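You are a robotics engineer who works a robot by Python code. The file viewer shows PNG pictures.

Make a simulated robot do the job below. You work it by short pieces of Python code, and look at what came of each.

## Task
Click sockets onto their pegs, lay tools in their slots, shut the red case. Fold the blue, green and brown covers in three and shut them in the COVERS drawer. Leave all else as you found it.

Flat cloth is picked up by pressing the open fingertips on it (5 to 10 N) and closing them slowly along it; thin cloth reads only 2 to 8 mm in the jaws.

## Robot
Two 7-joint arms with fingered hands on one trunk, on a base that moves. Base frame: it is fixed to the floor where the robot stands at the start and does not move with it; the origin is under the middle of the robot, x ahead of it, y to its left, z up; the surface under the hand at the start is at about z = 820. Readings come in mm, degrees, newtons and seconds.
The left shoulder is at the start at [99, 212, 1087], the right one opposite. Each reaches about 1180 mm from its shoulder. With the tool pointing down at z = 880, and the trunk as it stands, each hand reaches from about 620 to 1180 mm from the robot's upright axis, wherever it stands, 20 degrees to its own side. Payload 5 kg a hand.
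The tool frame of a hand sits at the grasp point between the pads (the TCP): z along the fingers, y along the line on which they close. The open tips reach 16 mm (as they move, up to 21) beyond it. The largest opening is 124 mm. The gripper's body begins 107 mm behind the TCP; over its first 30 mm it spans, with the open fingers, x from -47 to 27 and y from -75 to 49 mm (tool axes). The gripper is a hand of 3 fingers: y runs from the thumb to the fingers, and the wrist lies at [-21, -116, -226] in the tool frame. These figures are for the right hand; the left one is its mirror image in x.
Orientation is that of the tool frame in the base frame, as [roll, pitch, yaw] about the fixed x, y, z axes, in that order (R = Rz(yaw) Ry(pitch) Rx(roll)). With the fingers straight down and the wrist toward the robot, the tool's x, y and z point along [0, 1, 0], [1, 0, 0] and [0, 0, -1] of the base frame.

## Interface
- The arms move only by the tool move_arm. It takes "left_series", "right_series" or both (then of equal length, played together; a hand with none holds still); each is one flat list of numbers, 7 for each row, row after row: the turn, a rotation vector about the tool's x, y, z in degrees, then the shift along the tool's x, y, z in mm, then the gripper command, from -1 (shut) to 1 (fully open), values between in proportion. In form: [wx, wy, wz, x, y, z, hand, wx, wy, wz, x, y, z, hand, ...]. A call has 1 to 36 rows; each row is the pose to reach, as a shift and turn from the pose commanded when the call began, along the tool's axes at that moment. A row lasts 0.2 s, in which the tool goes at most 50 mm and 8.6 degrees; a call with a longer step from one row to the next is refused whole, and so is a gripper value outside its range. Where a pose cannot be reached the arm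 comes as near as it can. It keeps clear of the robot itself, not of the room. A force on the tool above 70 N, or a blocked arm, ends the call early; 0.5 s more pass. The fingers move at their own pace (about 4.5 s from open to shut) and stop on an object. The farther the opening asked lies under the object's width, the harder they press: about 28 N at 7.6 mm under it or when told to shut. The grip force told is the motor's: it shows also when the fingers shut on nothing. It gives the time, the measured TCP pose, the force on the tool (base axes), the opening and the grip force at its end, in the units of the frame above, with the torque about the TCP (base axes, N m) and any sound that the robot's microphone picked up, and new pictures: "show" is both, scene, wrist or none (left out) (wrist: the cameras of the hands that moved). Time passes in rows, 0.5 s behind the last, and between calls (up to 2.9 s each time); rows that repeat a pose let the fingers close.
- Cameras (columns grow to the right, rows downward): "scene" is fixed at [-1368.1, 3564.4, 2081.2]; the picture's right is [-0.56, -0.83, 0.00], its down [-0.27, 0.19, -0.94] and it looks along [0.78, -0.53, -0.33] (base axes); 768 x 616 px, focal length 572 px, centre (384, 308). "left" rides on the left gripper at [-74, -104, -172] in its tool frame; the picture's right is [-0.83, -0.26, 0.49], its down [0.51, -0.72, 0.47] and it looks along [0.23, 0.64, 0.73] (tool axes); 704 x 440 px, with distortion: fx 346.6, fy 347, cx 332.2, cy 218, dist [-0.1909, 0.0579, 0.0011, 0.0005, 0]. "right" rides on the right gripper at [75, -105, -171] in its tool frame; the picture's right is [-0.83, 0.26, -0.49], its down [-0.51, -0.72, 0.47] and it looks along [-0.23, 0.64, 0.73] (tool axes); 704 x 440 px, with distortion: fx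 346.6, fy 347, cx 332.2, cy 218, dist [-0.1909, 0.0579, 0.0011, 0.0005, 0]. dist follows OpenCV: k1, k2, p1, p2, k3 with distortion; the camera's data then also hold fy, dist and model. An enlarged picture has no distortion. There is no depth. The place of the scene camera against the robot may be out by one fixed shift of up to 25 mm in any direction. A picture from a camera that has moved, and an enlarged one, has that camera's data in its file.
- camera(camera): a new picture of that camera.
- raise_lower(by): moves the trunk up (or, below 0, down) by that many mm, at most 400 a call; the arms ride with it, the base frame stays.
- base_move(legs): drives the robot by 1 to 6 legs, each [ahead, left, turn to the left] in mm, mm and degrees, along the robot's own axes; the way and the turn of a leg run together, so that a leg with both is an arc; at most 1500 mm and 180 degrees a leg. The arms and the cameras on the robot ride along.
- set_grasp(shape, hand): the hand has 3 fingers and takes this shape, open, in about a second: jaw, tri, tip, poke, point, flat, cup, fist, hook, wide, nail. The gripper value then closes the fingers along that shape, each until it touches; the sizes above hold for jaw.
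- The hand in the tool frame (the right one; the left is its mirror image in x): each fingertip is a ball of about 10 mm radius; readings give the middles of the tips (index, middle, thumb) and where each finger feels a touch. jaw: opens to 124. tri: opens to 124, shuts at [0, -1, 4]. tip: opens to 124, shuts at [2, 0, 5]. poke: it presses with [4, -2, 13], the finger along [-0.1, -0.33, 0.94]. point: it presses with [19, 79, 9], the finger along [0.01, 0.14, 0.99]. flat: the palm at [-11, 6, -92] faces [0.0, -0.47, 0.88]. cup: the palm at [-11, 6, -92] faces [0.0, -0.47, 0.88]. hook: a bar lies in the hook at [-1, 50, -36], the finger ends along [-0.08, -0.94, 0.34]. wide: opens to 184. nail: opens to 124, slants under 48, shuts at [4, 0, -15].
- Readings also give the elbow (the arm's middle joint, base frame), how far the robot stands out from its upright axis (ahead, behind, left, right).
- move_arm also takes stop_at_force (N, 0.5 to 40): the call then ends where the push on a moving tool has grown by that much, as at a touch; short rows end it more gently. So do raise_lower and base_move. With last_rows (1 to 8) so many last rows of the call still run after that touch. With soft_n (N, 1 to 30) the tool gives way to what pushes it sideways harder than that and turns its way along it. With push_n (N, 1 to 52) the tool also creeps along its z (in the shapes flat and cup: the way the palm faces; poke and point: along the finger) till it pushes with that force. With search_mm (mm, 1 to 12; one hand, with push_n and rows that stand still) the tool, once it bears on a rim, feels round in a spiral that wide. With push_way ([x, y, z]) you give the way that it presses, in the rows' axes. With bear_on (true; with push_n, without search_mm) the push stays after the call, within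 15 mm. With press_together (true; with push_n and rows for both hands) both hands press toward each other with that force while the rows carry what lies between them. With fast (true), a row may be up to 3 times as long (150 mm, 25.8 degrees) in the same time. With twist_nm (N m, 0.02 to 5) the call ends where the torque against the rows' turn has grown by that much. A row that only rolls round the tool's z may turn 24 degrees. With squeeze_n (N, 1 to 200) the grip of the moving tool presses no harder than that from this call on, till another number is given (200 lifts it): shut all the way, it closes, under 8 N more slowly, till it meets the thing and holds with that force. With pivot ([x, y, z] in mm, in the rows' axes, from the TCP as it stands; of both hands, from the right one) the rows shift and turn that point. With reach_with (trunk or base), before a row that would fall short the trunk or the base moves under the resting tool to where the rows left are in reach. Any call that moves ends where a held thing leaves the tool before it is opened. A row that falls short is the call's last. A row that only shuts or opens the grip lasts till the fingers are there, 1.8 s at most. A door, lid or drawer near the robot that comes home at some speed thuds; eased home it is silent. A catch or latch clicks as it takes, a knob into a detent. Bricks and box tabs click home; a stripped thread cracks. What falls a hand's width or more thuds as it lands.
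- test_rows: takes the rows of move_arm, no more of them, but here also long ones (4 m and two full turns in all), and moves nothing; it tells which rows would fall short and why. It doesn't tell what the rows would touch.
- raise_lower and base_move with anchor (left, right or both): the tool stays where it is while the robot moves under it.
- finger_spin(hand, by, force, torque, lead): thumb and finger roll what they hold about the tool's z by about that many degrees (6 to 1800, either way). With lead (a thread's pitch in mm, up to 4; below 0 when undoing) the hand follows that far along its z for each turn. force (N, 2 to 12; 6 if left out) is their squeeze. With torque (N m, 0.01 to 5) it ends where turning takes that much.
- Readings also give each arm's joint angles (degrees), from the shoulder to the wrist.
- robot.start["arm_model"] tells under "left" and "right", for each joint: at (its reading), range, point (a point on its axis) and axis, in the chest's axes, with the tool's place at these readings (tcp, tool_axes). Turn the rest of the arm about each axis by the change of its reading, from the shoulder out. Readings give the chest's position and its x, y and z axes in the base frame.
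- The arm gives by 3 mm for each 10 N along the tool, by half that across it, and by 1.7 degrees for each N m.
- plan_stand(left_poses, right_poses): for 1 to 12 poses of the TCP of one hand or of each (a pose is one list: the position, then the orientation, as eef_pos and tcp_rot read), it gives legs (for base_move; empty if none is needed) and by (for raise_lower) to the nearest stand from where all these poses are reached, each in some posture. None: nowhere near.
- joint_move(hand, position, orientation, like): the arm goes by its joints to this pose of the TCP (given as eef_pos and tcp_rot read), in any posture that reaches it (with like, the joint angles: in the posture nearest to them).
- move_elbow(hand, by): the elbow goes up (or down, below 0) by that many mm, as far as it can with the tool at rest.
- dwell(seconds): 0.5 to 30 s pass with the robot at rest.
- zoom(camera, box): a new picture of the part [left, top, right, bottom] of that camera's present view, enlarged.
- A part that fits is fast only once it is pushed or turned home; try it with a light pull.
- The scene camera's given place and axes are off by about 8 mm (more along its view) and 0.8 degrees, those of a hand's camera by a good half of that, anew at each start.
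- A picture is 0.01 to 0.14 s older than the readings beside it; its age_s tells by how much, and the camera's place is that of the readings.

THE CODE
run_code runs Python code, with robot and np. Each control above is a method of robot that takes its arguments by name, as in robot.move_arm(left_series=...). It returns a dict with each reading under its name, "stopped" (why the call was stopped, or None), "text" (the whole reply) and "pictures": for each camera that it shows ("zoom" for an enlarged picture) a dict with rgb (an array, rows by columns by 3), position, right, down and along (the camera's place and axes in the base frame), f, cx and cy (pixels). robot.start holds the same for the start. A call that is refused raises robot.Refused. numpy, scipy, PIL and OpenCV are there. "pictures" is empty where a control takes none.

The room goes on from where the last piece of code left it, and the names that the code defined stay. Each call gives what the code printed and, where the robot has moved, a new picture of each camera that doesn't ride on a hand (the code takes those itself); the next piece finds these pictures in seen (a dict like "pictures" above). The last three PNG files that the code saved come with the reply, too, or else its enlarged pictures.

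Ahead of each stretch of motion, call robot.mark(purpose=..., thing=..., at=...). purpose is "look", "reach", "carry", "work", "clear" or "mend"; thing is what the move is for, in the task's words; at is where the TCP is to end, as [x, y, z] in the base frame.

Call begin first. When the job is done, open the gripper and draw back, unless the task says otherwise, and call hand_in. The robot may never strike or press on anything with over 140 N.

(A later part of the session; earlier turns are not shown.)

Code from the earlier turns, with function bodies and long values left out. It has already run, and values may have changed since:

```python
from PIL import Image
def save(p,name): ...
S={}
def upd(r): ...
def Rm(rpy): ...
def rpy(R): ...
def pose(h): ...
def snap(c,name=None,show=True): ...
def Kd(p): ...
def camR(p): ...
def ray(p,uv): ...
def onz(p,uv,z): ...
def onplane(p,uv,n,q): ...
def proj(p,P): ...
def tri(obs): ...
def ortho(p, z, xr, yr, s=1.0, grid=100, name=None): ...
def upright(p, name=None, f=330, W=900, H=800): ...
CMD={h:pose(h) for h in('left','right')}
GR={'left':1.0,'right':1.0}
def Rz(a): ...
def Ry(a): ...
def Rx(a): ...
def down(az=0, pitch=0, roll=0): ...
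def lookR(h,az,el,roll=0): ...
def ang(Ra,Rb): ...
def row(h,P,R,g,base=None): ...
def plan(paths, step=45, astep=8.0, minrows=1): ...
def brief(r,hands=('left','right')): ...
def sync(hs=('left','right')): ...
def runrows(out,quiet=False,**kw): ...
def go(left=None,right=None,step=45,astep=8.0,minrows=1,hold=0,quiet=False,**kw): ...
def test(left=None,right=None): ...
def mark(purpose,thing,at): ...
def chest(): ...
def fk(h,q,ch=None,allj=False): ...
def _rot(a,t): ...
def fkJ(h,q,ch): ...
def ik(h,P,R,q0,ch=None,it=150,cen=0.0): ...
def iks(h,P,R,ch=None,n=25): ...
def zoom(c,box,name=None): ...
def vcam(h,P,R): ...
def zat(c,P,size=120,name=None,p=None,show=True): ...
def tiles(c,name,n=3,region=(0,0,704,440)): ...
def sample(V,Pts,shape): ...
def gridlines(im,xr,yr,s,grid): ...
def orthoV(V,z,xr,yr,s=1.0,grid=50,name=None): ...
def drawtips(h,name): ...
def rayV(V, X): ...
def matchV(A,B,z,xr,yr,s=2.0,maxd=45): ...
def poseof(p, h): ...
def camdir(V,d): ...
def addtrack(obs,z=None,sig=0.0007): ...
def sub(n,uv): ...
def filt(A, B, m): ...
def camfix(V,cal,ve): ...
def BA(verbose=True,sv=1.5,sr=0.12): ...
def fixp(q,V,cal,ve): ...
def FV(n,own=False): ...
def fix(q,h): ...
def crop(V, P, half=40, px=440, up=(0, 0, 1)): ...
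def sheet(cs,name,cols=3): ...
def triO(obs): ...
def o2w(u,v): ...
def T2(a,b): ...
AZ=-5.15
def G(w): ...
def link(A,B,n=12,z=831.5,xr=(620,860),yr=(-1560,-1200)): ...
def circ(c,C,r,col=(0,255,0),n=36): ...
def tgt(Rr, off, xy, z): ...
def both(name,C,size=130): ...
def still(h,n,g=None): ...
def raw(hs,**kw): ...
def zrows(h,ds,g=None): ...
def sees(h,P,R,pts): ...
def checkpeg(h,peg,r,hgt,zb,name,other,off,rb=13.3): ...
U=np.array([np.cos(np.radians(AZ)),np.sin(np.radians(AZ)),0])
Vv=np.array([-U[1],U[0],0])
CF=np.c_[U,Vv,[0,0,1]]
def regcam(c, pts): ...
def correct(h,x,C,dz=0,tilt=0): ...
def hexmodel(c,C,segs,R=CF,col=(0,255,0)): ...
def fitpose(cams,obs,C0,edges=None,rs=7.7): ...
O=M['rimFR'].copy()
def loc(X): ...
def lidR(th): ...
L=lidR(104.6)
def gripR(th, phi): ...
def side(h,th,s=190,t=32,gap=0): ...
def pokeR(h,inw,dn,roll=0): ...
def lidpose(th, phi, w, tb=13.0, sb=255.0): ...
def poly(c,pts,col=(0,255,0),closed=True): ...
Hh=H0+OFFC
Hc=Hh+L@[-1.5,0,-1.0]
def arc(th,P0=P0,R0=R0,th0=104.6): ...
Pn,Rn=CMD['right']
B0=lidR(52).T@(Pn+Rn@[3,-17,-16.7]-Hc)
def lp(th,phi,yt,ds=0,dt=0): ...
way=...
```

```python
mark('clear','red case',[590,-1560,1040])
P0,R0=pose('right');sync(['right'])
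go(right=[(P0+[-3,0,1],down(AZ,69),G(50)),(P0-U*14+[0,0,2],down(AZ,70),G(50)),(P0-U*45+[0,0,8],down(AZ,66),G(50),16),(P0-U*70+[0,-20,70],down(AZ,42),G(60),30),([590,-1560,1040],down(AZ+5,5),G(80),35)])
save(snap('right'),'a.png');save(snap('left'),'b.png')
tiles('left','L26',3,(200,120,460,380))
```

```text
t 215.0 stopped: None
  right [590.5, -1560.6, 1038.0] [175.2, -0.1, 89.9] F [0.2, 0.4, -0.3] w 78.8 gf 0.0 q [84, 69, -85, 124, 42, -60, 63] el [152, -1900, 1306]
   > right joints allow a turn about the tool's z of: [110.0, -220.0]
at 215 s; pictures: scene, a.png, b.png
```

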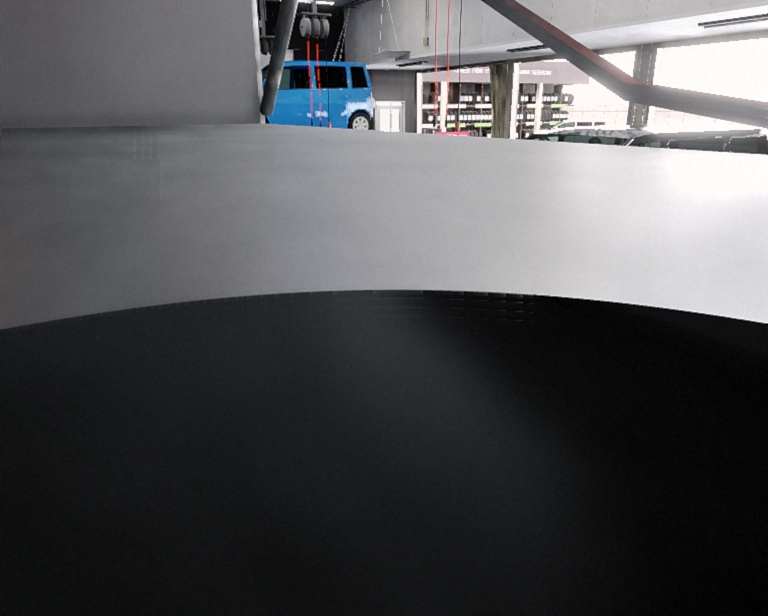

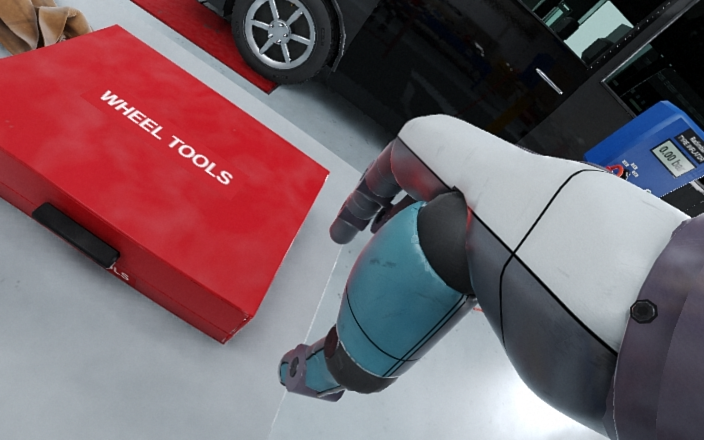

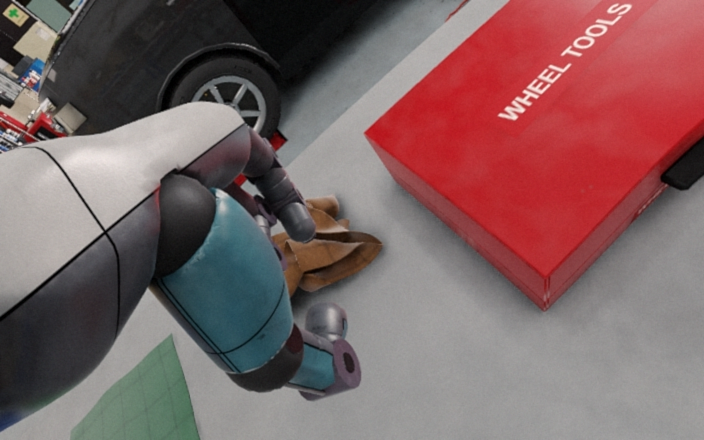

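```python
mark('reach','covers and COVERS drawer',[400,-190,1010])
r=upd(robot.base_move(legs=[[-394,882,-0.7]]));brief(r);sync();print(S['robot x, y, heading'])
tiles('left','L27',4);tiles('right','R27',4)
upright(FV('L27')['p'],'a');upright(FV('R27')['p'],'b')
```

```text
t 223.2 stopped: None
  left [404.6, -209.3, 1009.0] [179.9, -0.2, 68.9] F [-0.2, -0.1, -0.2] w 45.0 gf 0.1 q [80, 54, -79, 107, 52, -59, 43] el [35, 204, 1258]
  right [265.8, -676.3, 1037.2] [175.1, -0.1, 88.6] F [-0.3, 0.4, -0.5] w 78.8 gf 0.0 q [84, 69, -85, 124, 42, -60, 63] el [-180, -1005, 1306]
[-334.1, -343.1, -5.5]
at 223 s; pictures: scene, a.png, b.png
```

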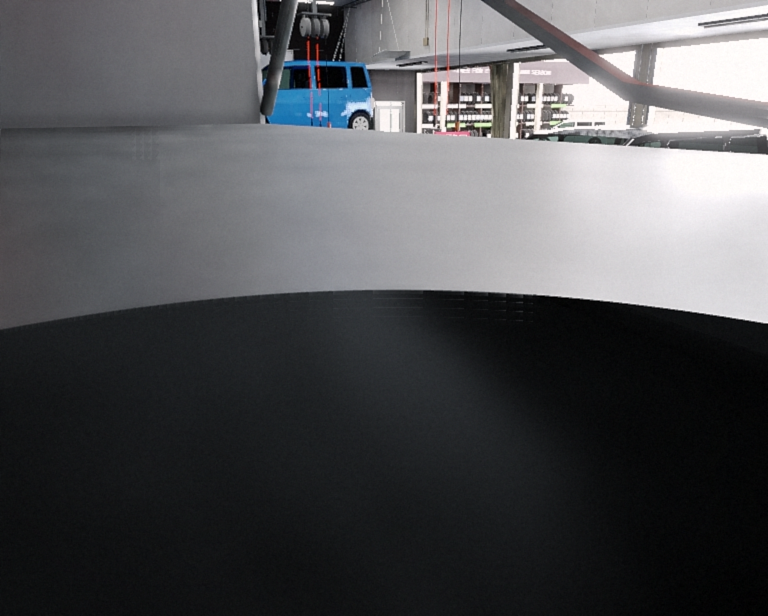

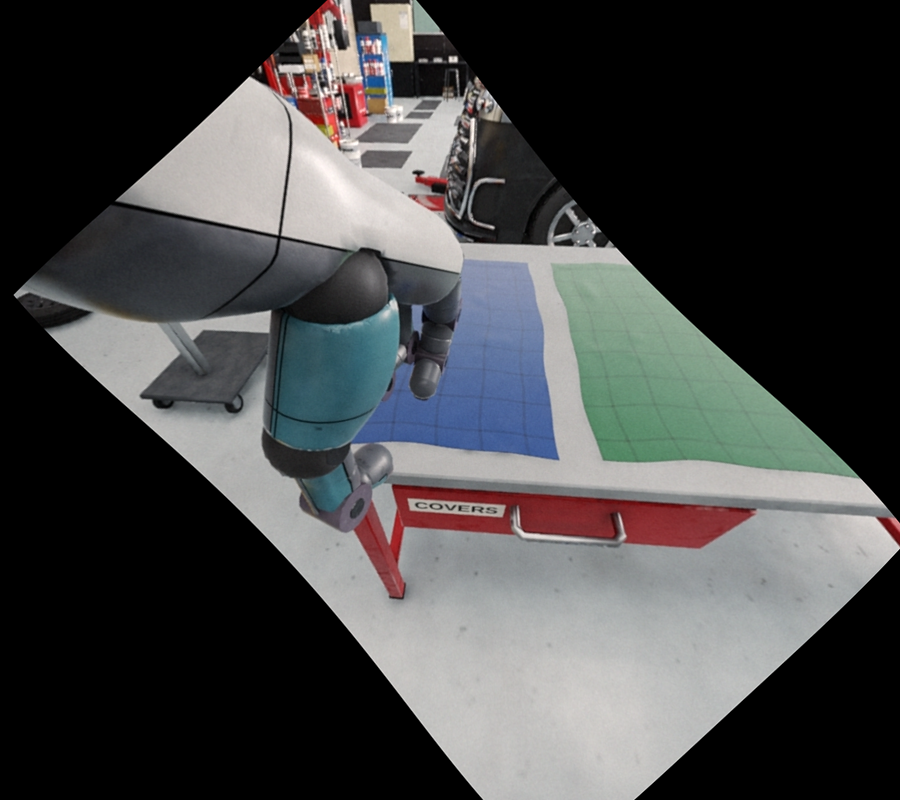

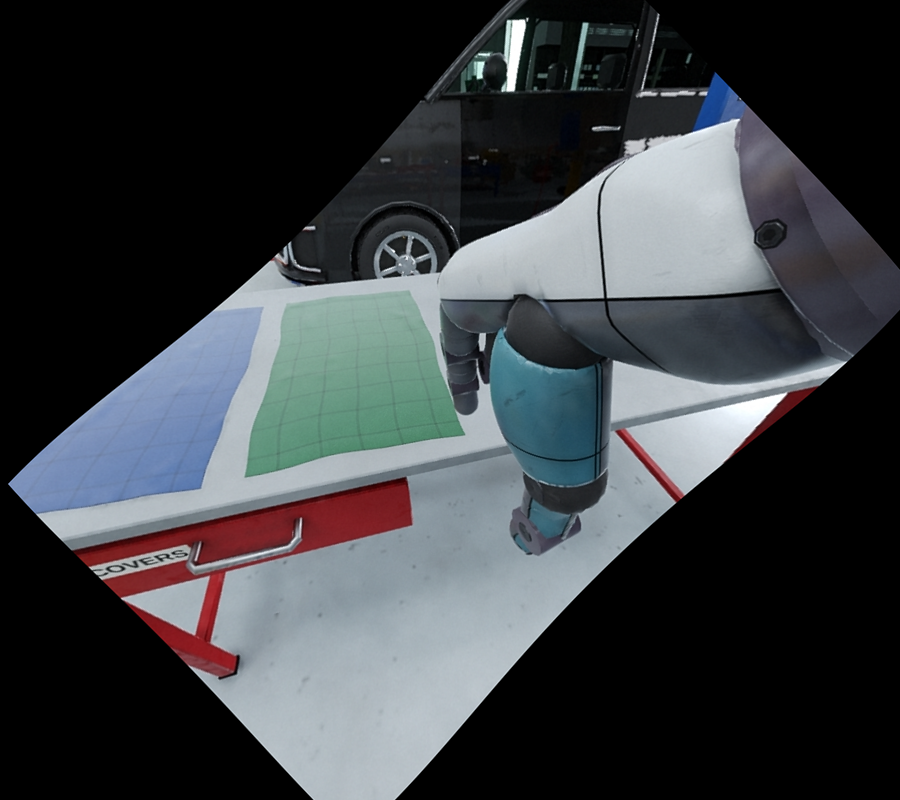

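```python
C=[440,-400,750]
ca=crop('L27',C,300,px=900);cb=crop('R27',C,300,px=900);sheet([ca,cb],'a',2)
im1=orthoV(FV('L27'),822,(400,1150),(-850,0),1.2);im2=orthoV(FV('R27'),820,(400,1150),(-850,0),1.2)
Image.fromarray(im1).save('b.png');Image.fromarray(im2).save('c.png')
```

```text
at 223 s; pictures: a.png, b.png, c.png
```

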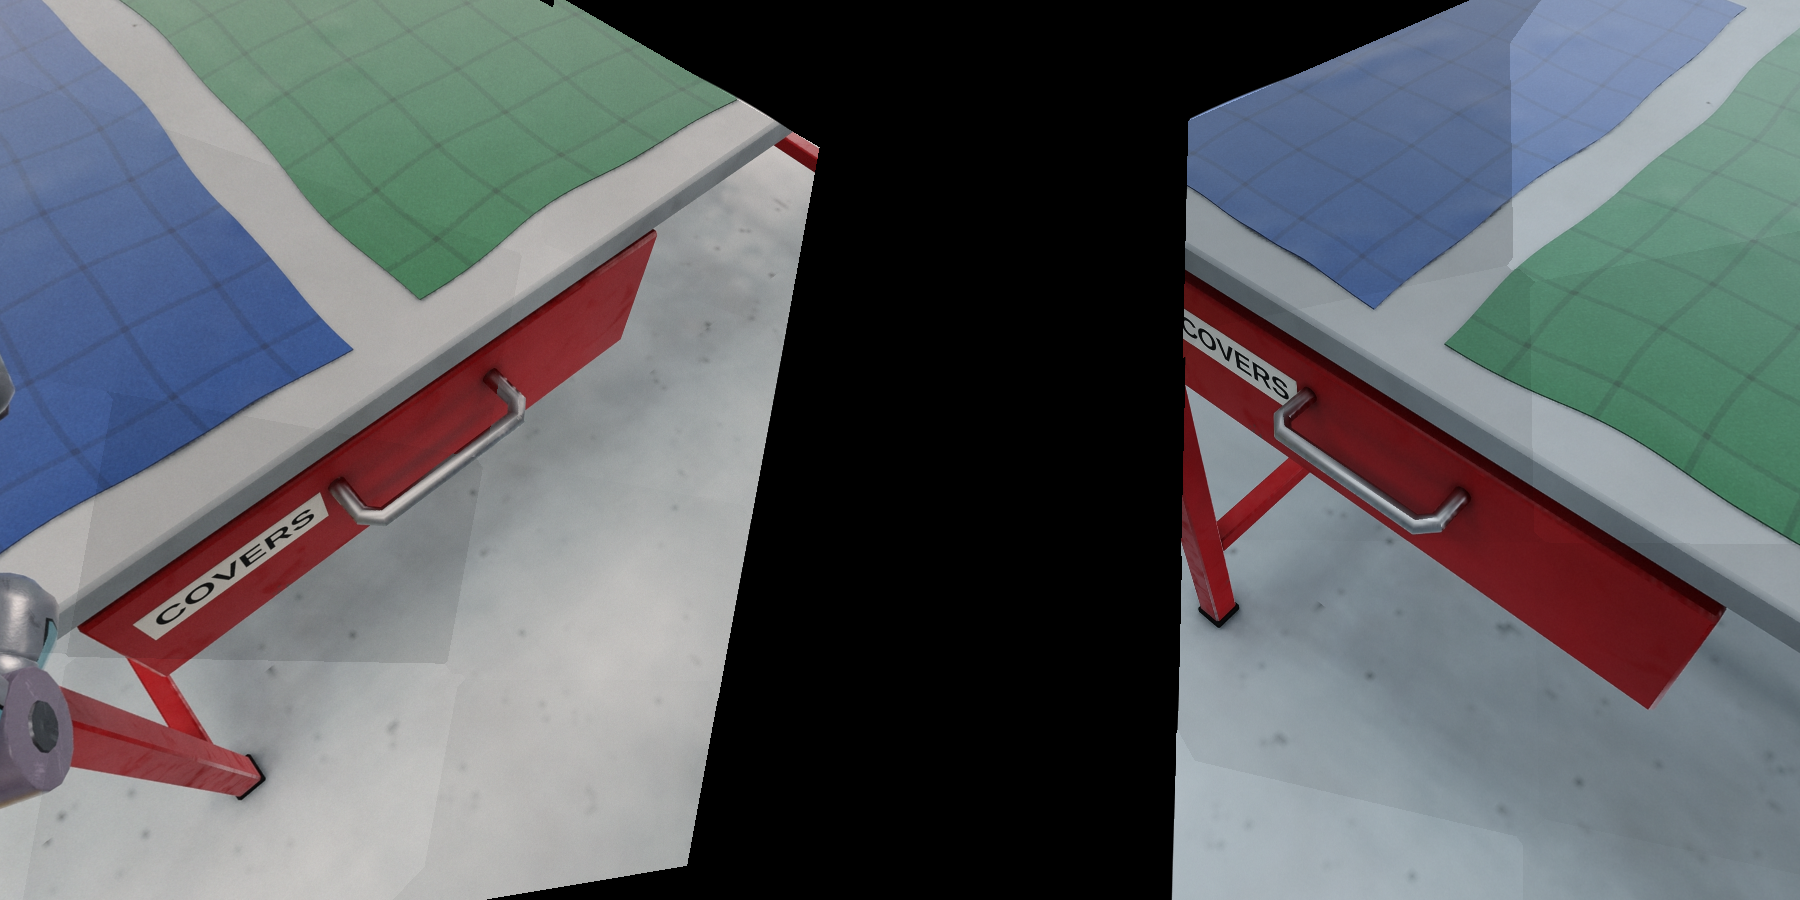

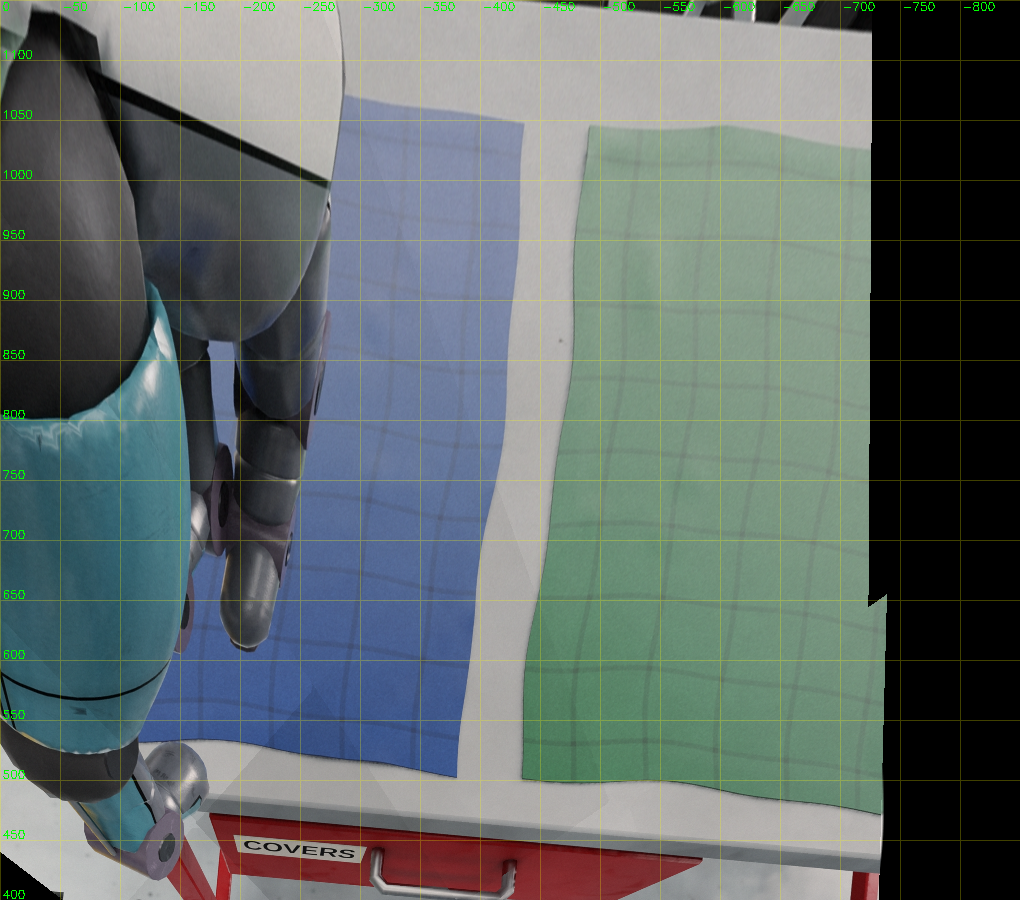

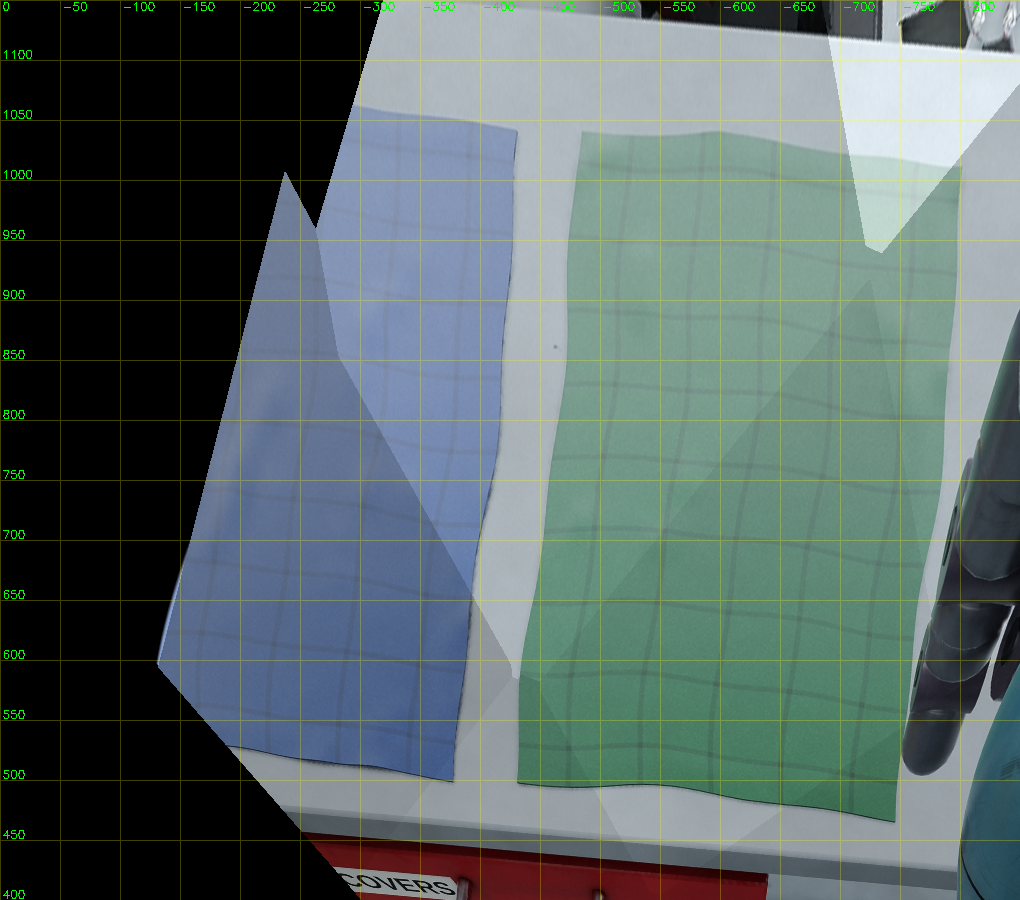

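```python
D={}
for n,a,b in(('hL',(335,487),(1308-900,394)),('hR',(491,376),(1463-900,495)),('barL',(385,517),(1282-900,430)),('barR',(519,417),(1415-900,525)),('frontTR',(656,233),(1720-900,619)),('frontBR',(621,338),(1649-900,709)),('blueNR',(353,349),(1374-900,309)),('greenNL',(420,299),(1445-900,345))):
    X,e=tri([(ca,a),(cb,b)]);D[n]=X;print(n,X,e)
OB=np.array([460.,-402,0])
def w2b(X): X=np.array(X,float);return (X-OB)@CF if X.shape[-1]==3 else (X-OB[:2])@CF[:2,:2]
def b2w(*a): 
    X=np.array(a[0] if len(a)==1 else a,float);return OB+X@CF.T
for n in D: print(n,w2b(D[n]))
uf=w2b(D['frontTR'])[0]
print(w2b(onplane(ca,[(80,628),(168,677),(656,233),(621,338)],U,b2w(uf,0,0))))
def orthoB(V,z,ur,vr,s=1.0,grid=50,name=None):
    if isinstance(V,str): V=FV(V)
    xs=np.arange(ur[1],ur[0],-1/s);ys=np.arange(vr[1],vr[0],-1/s);X,Y=np.meshgrid(xs,ys,indexing='ij')
    im=sample(V,b2w(np.c_[X.ravel(),Y.ravel(),np.full(X.size,z)]),X.shape)
    if grid: im=gridlines(im,ur,vr,s,grid)
    if name: Image.fromarray(im).save(name+'.png')
    return im
a=orthoB('l1',821,(-50,720),(-450,400),1.0);b=orthoB('r1',821,(-50,720),(-450,400),1.0);sheet([a,b],'a',2)
orthoB('r2',821,(-50,720),(-850,0),1.0,name='b')
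print(w2b([*S['robot x, y, heading'][:2],0]),w2b(O),w2b(O+Vv*360))
```

```text
hL [ 483.3 -332.6  724.5] [1.7, 1.7]
hR [ 469.8 -473.8  726. ] [1.7, 1.7]
barL [ 441.4 -341.   729.3] [1.2, 1.2]
barR [ 430.  -461.2  728.3] [2.1, 2.1]
frontTR [ 458.5 -645.8  757. ] [0.8, 0.8]
frontBR [ 455.5 -643.1  625.7] [1.9, 1.9]
blueNR [ 499.1 -378.9  822.9] [2.3, 2.3]
greenNL [ 498.  -433.1  823. ] [2.6, 2.6]
hL [ 17.   71.2 724.5]
hR [ 16.2 -70.7 726. ]
barL [-24.   59.1 729.3]
barR [-24.6 -61.6 728.3]
frontTR [  20.4 -243.   757. ]
frontBR [  17.2 -240.5  625.7]
blueNR [ 36.9  26.5 822.9]
greenNL [ 40.6 -27.6 823. ]
[[  20.4  240.3  765.4]
 [  20.4  240.3  620. ]
 [  20.4 -242.   758.6]
 [  20.4 -243.8  622.3]]
[-796.2  -12.6    0. ] [  254.1 -1130.3   856. ] [ 254.1 -770.3  856. ]
at 223 s; pictures: a.png, b.png
```

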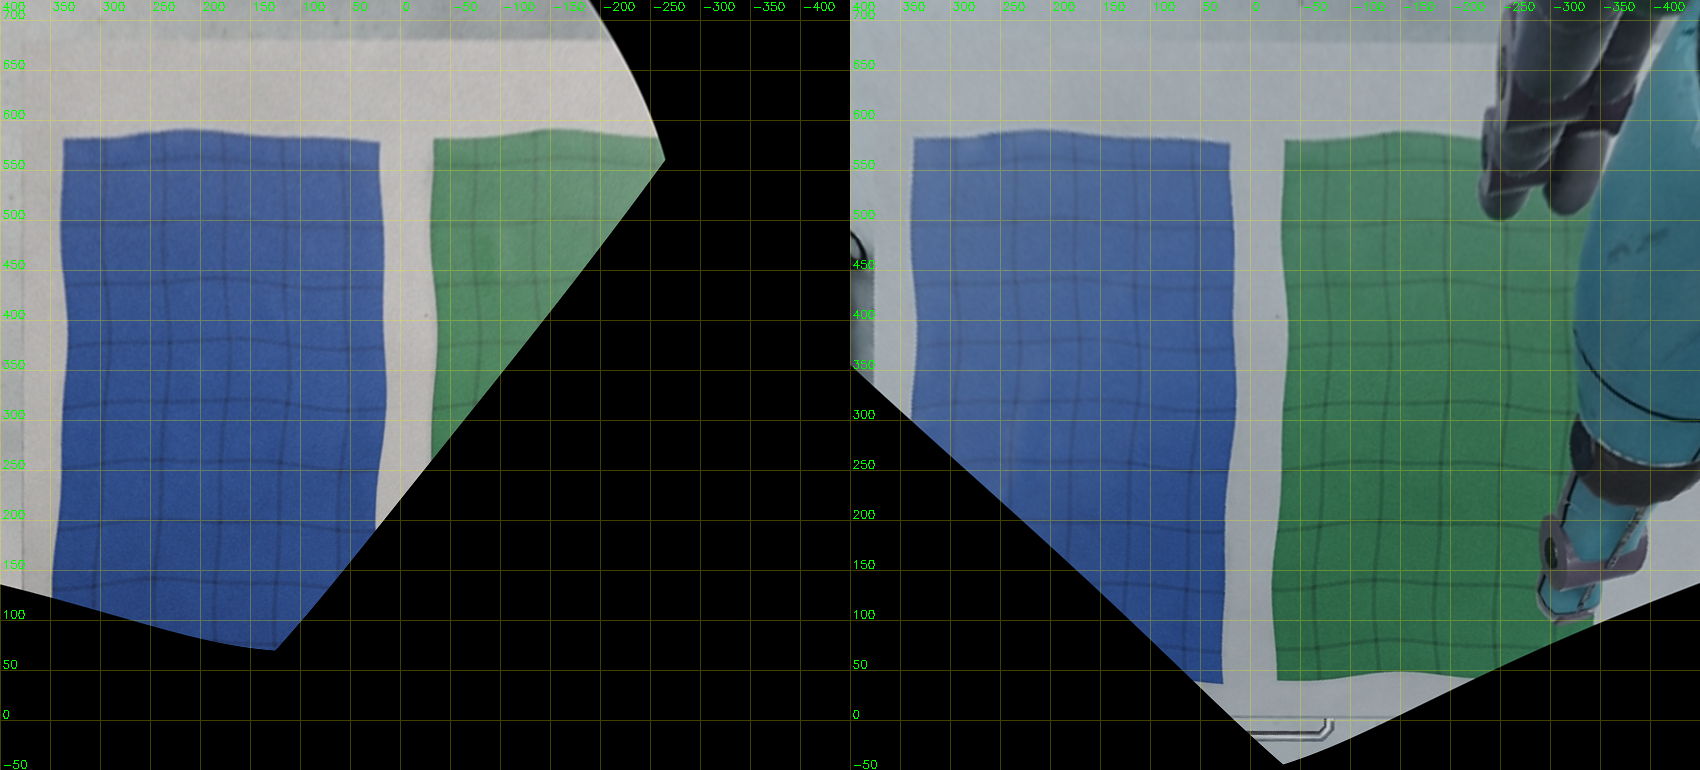

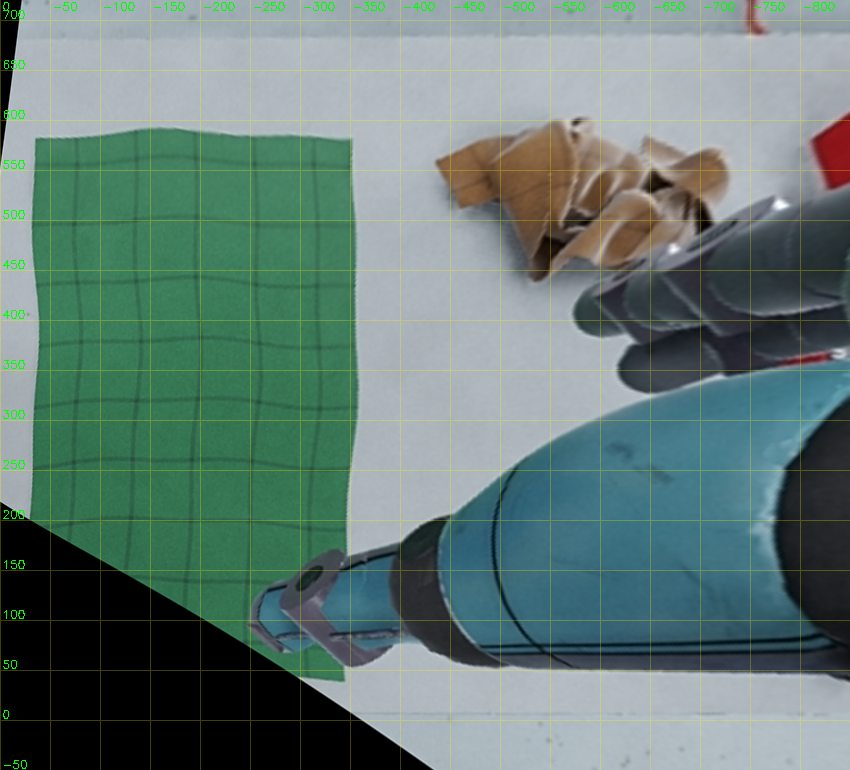

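```python
def chestat(d,ub=-796,vb=-13):
    pit=36.1-25.2*d/270;return b2w(ub+80-82*d/270,vb,1099+d),Rz(AZ)@Ry(pit)
Q0=[60,40,-65,95,30,-65,55]
def chk(h,u,v,z,pit,ch,az=0,q0=Q0):
    q,e,el,m=ik(h,b2w(u,v,z),down(AZ+az,pit),q0,ch,cen=1.5,it=80);return (round(m) if e<2 else -round(e)),int(el[2])
keys=[('pinch',55,835,0),('pull',-205,870,10),('fold1',150,850,-25),('far',315,835,0),('fold2',-30,850,45),('hang',-15,820,55)]
for d in(0,90,180,270):
    ch=chestat(d);print('d',d)
    for h,v in(('left',317),('right',47)):
        print('  ',h,[(n,chk(h,u,v,z,p,ch)) for n,u,z,p in keys])
    print('   drawer',[chk('right',u,-135,z,p,ch) for u,z,p in((-50,850,10),(-230,660,10),(-80,660,0))],'handle',[chk('right',u,-10,728,p,ch) for u,p in((-24,45),(-370,45),(-24,0),(-370,0))])
```

```text
d 0
   left [('pinch', (42, 974)), ('pull', (2, 1063)), ('fold1', (28, 1048)), ('far', (26, 1026)), ('fold2', (17, 921)), ('hang', (22, 853))]
   right [('pinch', (30, 999)), ('pull', (10, 1113)), ('fold1', (27, 1060)), ('far', (-11, 1081)), ('fold2', (24, 708)), ('hang', (28, 693))]
   drawer [(21, 967), (5, 790), (28, 856)] handle [(29, 693), (-2, 653), (30, 909), (-44, 943)]
d 90
   left [('pinch', (49, 1025)), ('pull', (7, 1112)), ('fold1', (34, 1095)), ('far', (-22, 1098)), ('fold2', (26, 954)), ('hang', (33, 876))]
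   right [('pinch', (35, 1018)), ('pull', (13, 1033)), ('fold1', (21, 1107)), ('far', (-42, 1095)), ('fold2', (32, 793)), ('hang', (39, 778))]
   drawer [(27, 986), (16, 853), (38, 897)] handle [(40, 776), (11, 751), (36, 928), (4, 783)]
d 180
   left [('pinch', (57, 1079)), ('pull', (15, 1154)), ('fold1', (18, 1164)), ('far', (-73, 1140)), ('fold2', (37, 983)), ('hang', (46, 898))]
   right [('pinch', (39, 1052)), ('pull', (17, 964)), ('fold1', (-17, 1173)), ('far', (-88, 1139)), ('fold2', (41, 878)), ('hang', (40, 862))]
   drawer [(35, 1023), (29, 921), (50, 953)] handle [(43, 857), (24, 841), (44, 973), (14, 863)]
d 270
   left [('pinch', (64, 1139)), ('pull', (25, 1192)), ('fold1', (-38, 1221)), ('far', (-150, 1172)), ('fold2', (51, 1010)), ('hang', (45, 989))]
   right [('pinch', (34, 1109)), ('pull', (28, 1002)), ('fold1', (-58, 1217)), ('far', (-150, 1179)), ('fold2', (39, 962)), ('hang', (36, 952))]
   drawer [(46, 1076), (43, 988), (52, 1019)] handle [(38, 943), (39, 925), (41, 1039), (27, 953)]
at 223 s; pictures: none, as the robot has not moved
```

```python
keys=[('pinch',68,835,0),('pull',-160,860,-10),('apex',0,960,-25),('fold1',110,845,-38),('far',305,835,0),('fold2',20,850,45),('off',-70,870,45)]
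for ub,d in((-640,270),(-660,200),(-690,200),(-690,140),(-720,100)):
    ch=chestat(d,ub,0);print('ub,d',ub,d)
    for h,v in(('left',317),('right',47)):
        print('  ',h,[(n,chk(h,u,v,z,p,ch)) for n,u,z,p in keys])
```

```text
ub,d -640 270
   left [('pinch', (47, 1146)), ('pull', (18, 1223)), ('apex', (38, 1249)), ('fold1', (36, 1194)), ('far', (44, 1152)), ('fold2', (37, 1048)), ('off', (26, 1113))]
   right [('pinch', (39, 1068)), ('pull', (23, 1098)), ('apex', (33, 1252)), ('fold1', (31, 1181)), ('far', (23, 1159)), ('fold2', (43, 936)), ('off', (32, 921))]
ub,d -660 200
   left [('pinch', (41, 1102)), ('pull', (13, 1183)), ('apex', (33, 1215)), ('fold1', (32, 1165)), ('far', (52, 1102)), ('fold2', (29, 1019)), ('off', (18, 1088))]
   right [('pinch', (34, 1042)), ('pull', (19, 1116)), ('apex', (32, 1241)), ('fold1', (31, 1155)), ('far', (27, 1106)), ('fold2', (35, 871)), ('off', (24, 849))]
ub,d -690 200
   left [('pinch', (46, 1097)), ('pull', (17, 1170)), ('apex', (34, 1215)), ('fold1', (32, 1162)), ('far', (41, 1113)), ('fold2', (33, 1006)), ('off', (21, 1068))]
   right [('pinch', (37, 1045)), ('pull', (23, 1116)), ('apex', (32, 1237)), ('fold1', (30, 1154)), ('far', (22, 1129)), ('fold2', (38, 880)), ('off', (27, 857))]
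ub,d -690 140
   left [('pinch', (40, 1062)), ('pull', (12, 1139)), ('apex', (30, 1187)), ('fold1', (29, 1139)), ('far', (53, 1064)), ('fold2', (25, 989)), ('off', (13, 1060))]
   right [('pinch', (32, 1030)), ('pull', (18, 1133)), ('apex', (30, 1224)), ('fold1', (29, 1134)), ('far', (28, 1075)), ('fold2', (30, 821)), ('off', (19, 790))]
ub,d -720 100
   left [('pinch', (41, 1035)), ('pull', (13, 1105)), ('apex', (28, 1167)), ('fold1', (27, 1120)), ('far', (49, 1044)), ('fold2', (24, 963)), ('off', (11, 1033))]
   right [('pinch', (32, 1023)), ('pull', (19, 1135)), ('apex', (29, 1207)), ('fold1', (27, 1118)), ('far', (26, 1061)), ('fold2', (29, 793)), ('off', (18, 756))]
at 223 s; pictures: none, as the robot has not moved
```

```python
ZL,ZR=821.5,818.5
def B(u,v,z): return b2w(u,v,z)
def hb(h): return w2b(pose(h)[0])
def RB(pit=0,az=0,roll=0): return down(AZ+az,pit,roll)
mark('reach','blue cover',B(68,320,836))
r=upd(robot.base_move(legs=[[165,10,0.35]]));brief(r);print(w2b([*S['robot x, y, heading'][:2],0]),S['robot x, y, heading'])
upd(robot.set_grasp(shape='jaw',hand='left'));upd(robot.set_grasp(shape='jaw',hand='right'));GR.update(left=1.0,right=1.0);sync()
go(left=[(B(70,310,930),RB(1),G(38),10),(B(68,318,885),RB(2),G(38),12)],right=[(B(60,30,935),RB(2),G(38),30),(B(66,52,885),RB(2),G(38),12)],squeeze_n=200)
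print(S['left_fingertips'],S['right_fingertips'])
tiles('left','L28',3);tiles('right','R28',3)
a=orthoB(FV('L28',True),ZL+1,(-20,330),(-50,400),2);b=orthoB(FV('R28',True),ZR+1,(-20,330),(-50,400),2);sheet([a,b],'a',2)
```

```text
t 225.2 stopped: None
  left [565.9, -209.9, 1009.6] [179.8, -0.2, 69.2] F [-0.5, 0.1, -0.1] w 45.0 gf 0.1 q [80, 54, -79, 107, 52, -59, 43] el [194, 201, 1259]
  right [429.6, -677.8, 1038.1] [175.1, 0.0, 88.9] F [-0.3, 0.2, -0.7] w 78.8 gf 0.1 q [84, 69, -85, 124, 42, -60, 63] el [-14, -1010, 1306]
[-628.8   -4.     0. ] [-166.6, -349.5, -5.0]
t 232.0 stopped: None
  left [556.2, -90.7, 884.6] [178.2, -0.1, 85.0] F [-0.3, 0.0, -0.1] w 38.2 gf 0.0 q [68, 61, -79, 104, 36, -51, 60] el [131, 241, 1224]
  right [530.5, -356.1, 885.5] [178.0, 0.1, 84.9] F [-0.1, 0.3, -0.6] w 39.1 gf 0.0 q [76, 25, -90, 98, 27, -75, 82] el [222, -764, 1173]
   > left joints allow a turn about the tool's z of: [200.0, -130.0]
   > right joints allow a turn about the tool's z of: [110.0, -220.0]
[[-7.6, 28.0, 4.4], [16.0, 29.0, 4.5], [0.0, -30.2, 4.0]] [[7.7, 29.0, 4.6], [-15.1, 28.8, 4.2], [-0.3, -29.9, 3.6]]
at 232 s; pictures: scene, a.png
```

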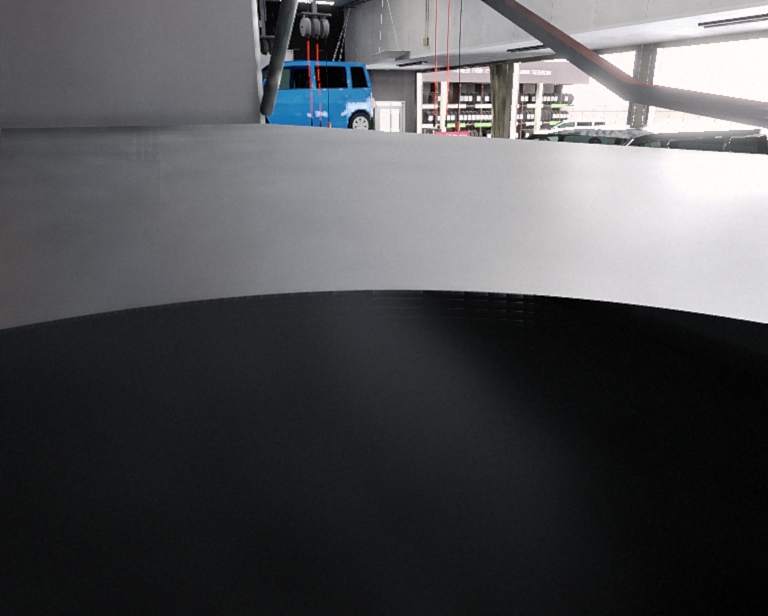

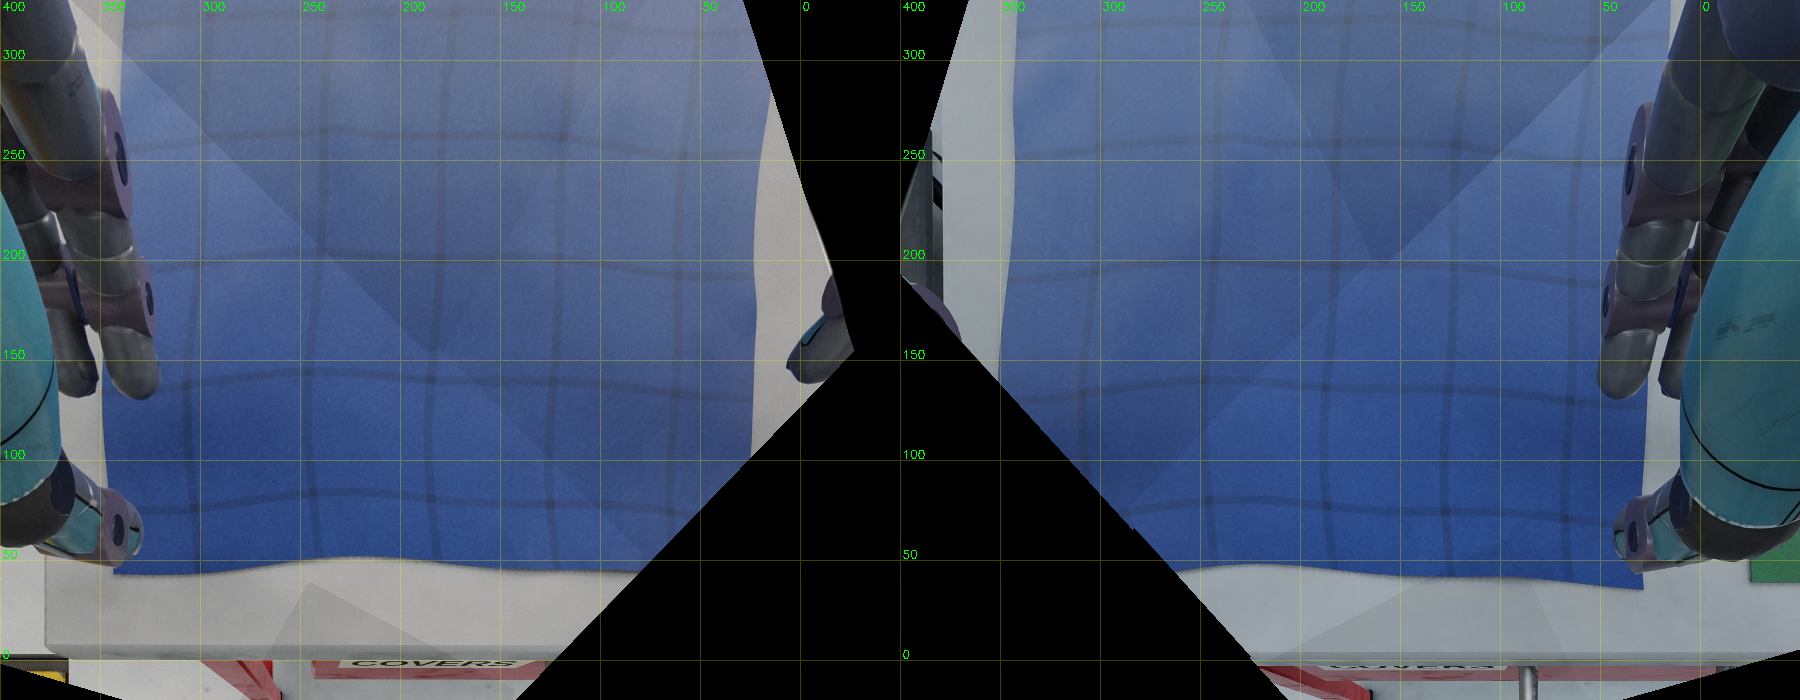

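```python
go(left=[(B(76,316,ZL+21),RB(0),G(38),14)],right=[(B(71,55,ZR+21),RB(0),G(38),14)],quiet=True)
def grows(ws): return [x for w in ws for x in [0,0,0,0,0,0,G(w)]]
def pinch(hs=('left','right'),w0=38,push=6,pre=4):
    r=raw(list(hs),**{h+'_series':grows([w0]*pre) for h in hs},push_n=push)
    ws=list(np.arange(w0-5,0,-5))+[0,0]
    r=raw(list(hs),**{h+'_series':grows(ws) for h in hs},push_n=push)
    for h in hs: GR[h]=-1;print(h,hb(h),S[h+'_fingertips'])
    return r
r=pinch()
def look2(size=260,name='a'):
    sheet([zat(h,pose(h)[0],size)['rgb'][:430,:700] for h in('left','right')],name,2)
look2()
```

```text
t 234.7 stopped: None
  left [564.2, -93.8, 838.1] [179.7, 0.0, 85.0] F [0.7, 0.8, 9.0] w 38.6 gf 0.0 q [66, 57, -80, 98, 36, -49, 59] el [142, 223, 1202]
  right [535.8, -353.7, 834.7] [179.8, -0.2, 84.8] F [0.7, -0.5, 9.6] w 39.3 gf 0.0 q [74, 23, -91, 92, 26, -71, 82] el [218, -749, 1152]
   > left_mean force: [0.12, 0.26, 4.2]
   > left_touch: [[-13.5, 29.3, 16.1], -, [-5.1, -34.3, 16.5]]
   > right_mean force: [0.08, 0.03, 3.91]
   > right_touch: [-, -, [4.5, -32.9, 15.6]]
   > left joints allow a turn about the tool's z of: [200.0, -140.0]
   > right joints allow a turn about the tool's z of: [120.0, -60.0]
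t 239.4 stopped: None
  left [563.8, -94.4, 836.7] [179.6, 0.2, 84.9] F [-0.8, -1.4, 4.6] w 2.9 gf 27.7 q [65, 57, -79, 98, 35, -49, 59] el [141, 224, 1200]
  right [536.3, -353.2, 834.0] [179.7, -0.2, 84.9] F [0.5, 1.3, 5.5] w 3.6 gf 28.0 q [73, 23, -90, 92, 26, -71, 82] el [218, -749, 1150]
   > left_mean force: [-0.04, 0.01, 5.62]
   > right_mean force: [-0.02, 0.17, 5.74]
   > left joints allow a turn about the tool's z of: [200.0, -140.0]
   > right joints allow a turn about the tool's z of: [120.0, -60.0]
left [ 75.8 315.7 836.7] [[-7.9, 9.3, 4.5], [15.2, 6.0, 2.1], [0.4, -2.5, -0.3]]
right [ 71.6  55.5 834. ] [[9.5, 9.5, 4.1], [-15.7, 8.1, 3.2], [-1.3, -6.6, 1.5]]
at 240 s; pictures: scene, a.png
```

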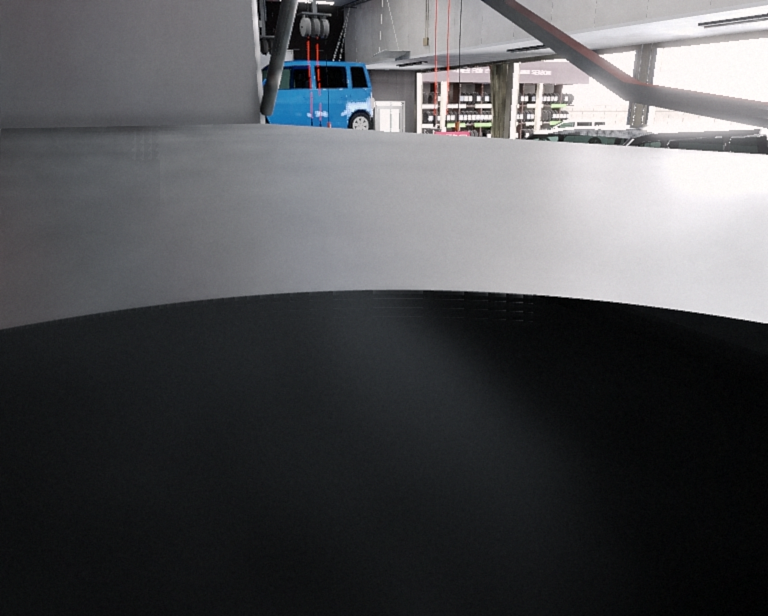

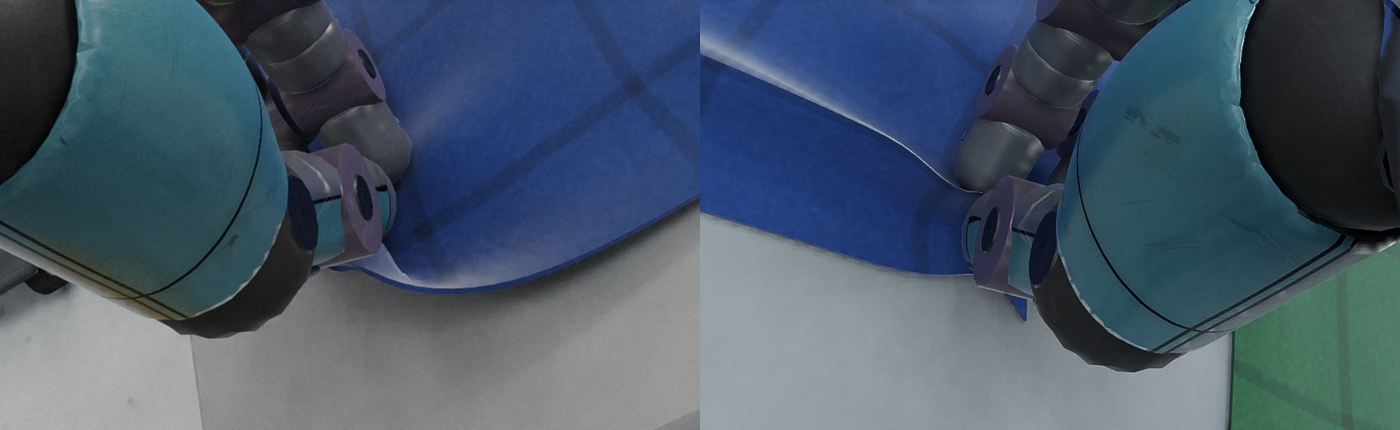

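```python
mark('work','blue cover',B(110,316,850))
go(left=[(B(72,316,860),RB(0),-1,12),(B(50,316,885),RB(-2),-1,17)],right=[(B(68,55,858),RB(0),-1,12),(B(46,55,883),RB(-2),-1,17)])
sync();print(hb('left'),hb('right'))
look2(300)
tiles('left','L29',3);tiles('right','R29',3)
sheet([upright(FV(n,True)['p'],f=380,W=800,H=750) for n in('L29','R29')],'b',2)
```

```text
t 240.4 stopped: stopped in row 3 (left hand): the held thing left the tool; the commanded pose is now the measured one
  left [560.4, -93.5, 856.5] [-179.8, -0.2, 84.8] F [-0.2, -0.1, 0.2] w 0.0 gf 2.6 q [66, 58, -79, 100, 37, -51, 58] el [139, 229, 1209]
  right [532.9, -353.8, 854.1] [180.0, 0.3, 84.9] F [-0.2, 0.1, -0.3] w 1.7 gf 27.8 q [74, 24, -90, 94, 28, -73, 81] el [220, -753, 1158]
   > left joints allow a turn about the tool's z of: [200.0, -130.0]
   > right joints allow a turn about the tool's z of: [110.0, -220.0]
   > stopped in row 3 (left hand): the held thing left the tool; the commanded pose is now the measured one
[ 72.3 316.3 856.5] [ 68.3  54.5 854.1]
at 241 s; pictures: scene, a.png, b.png
```

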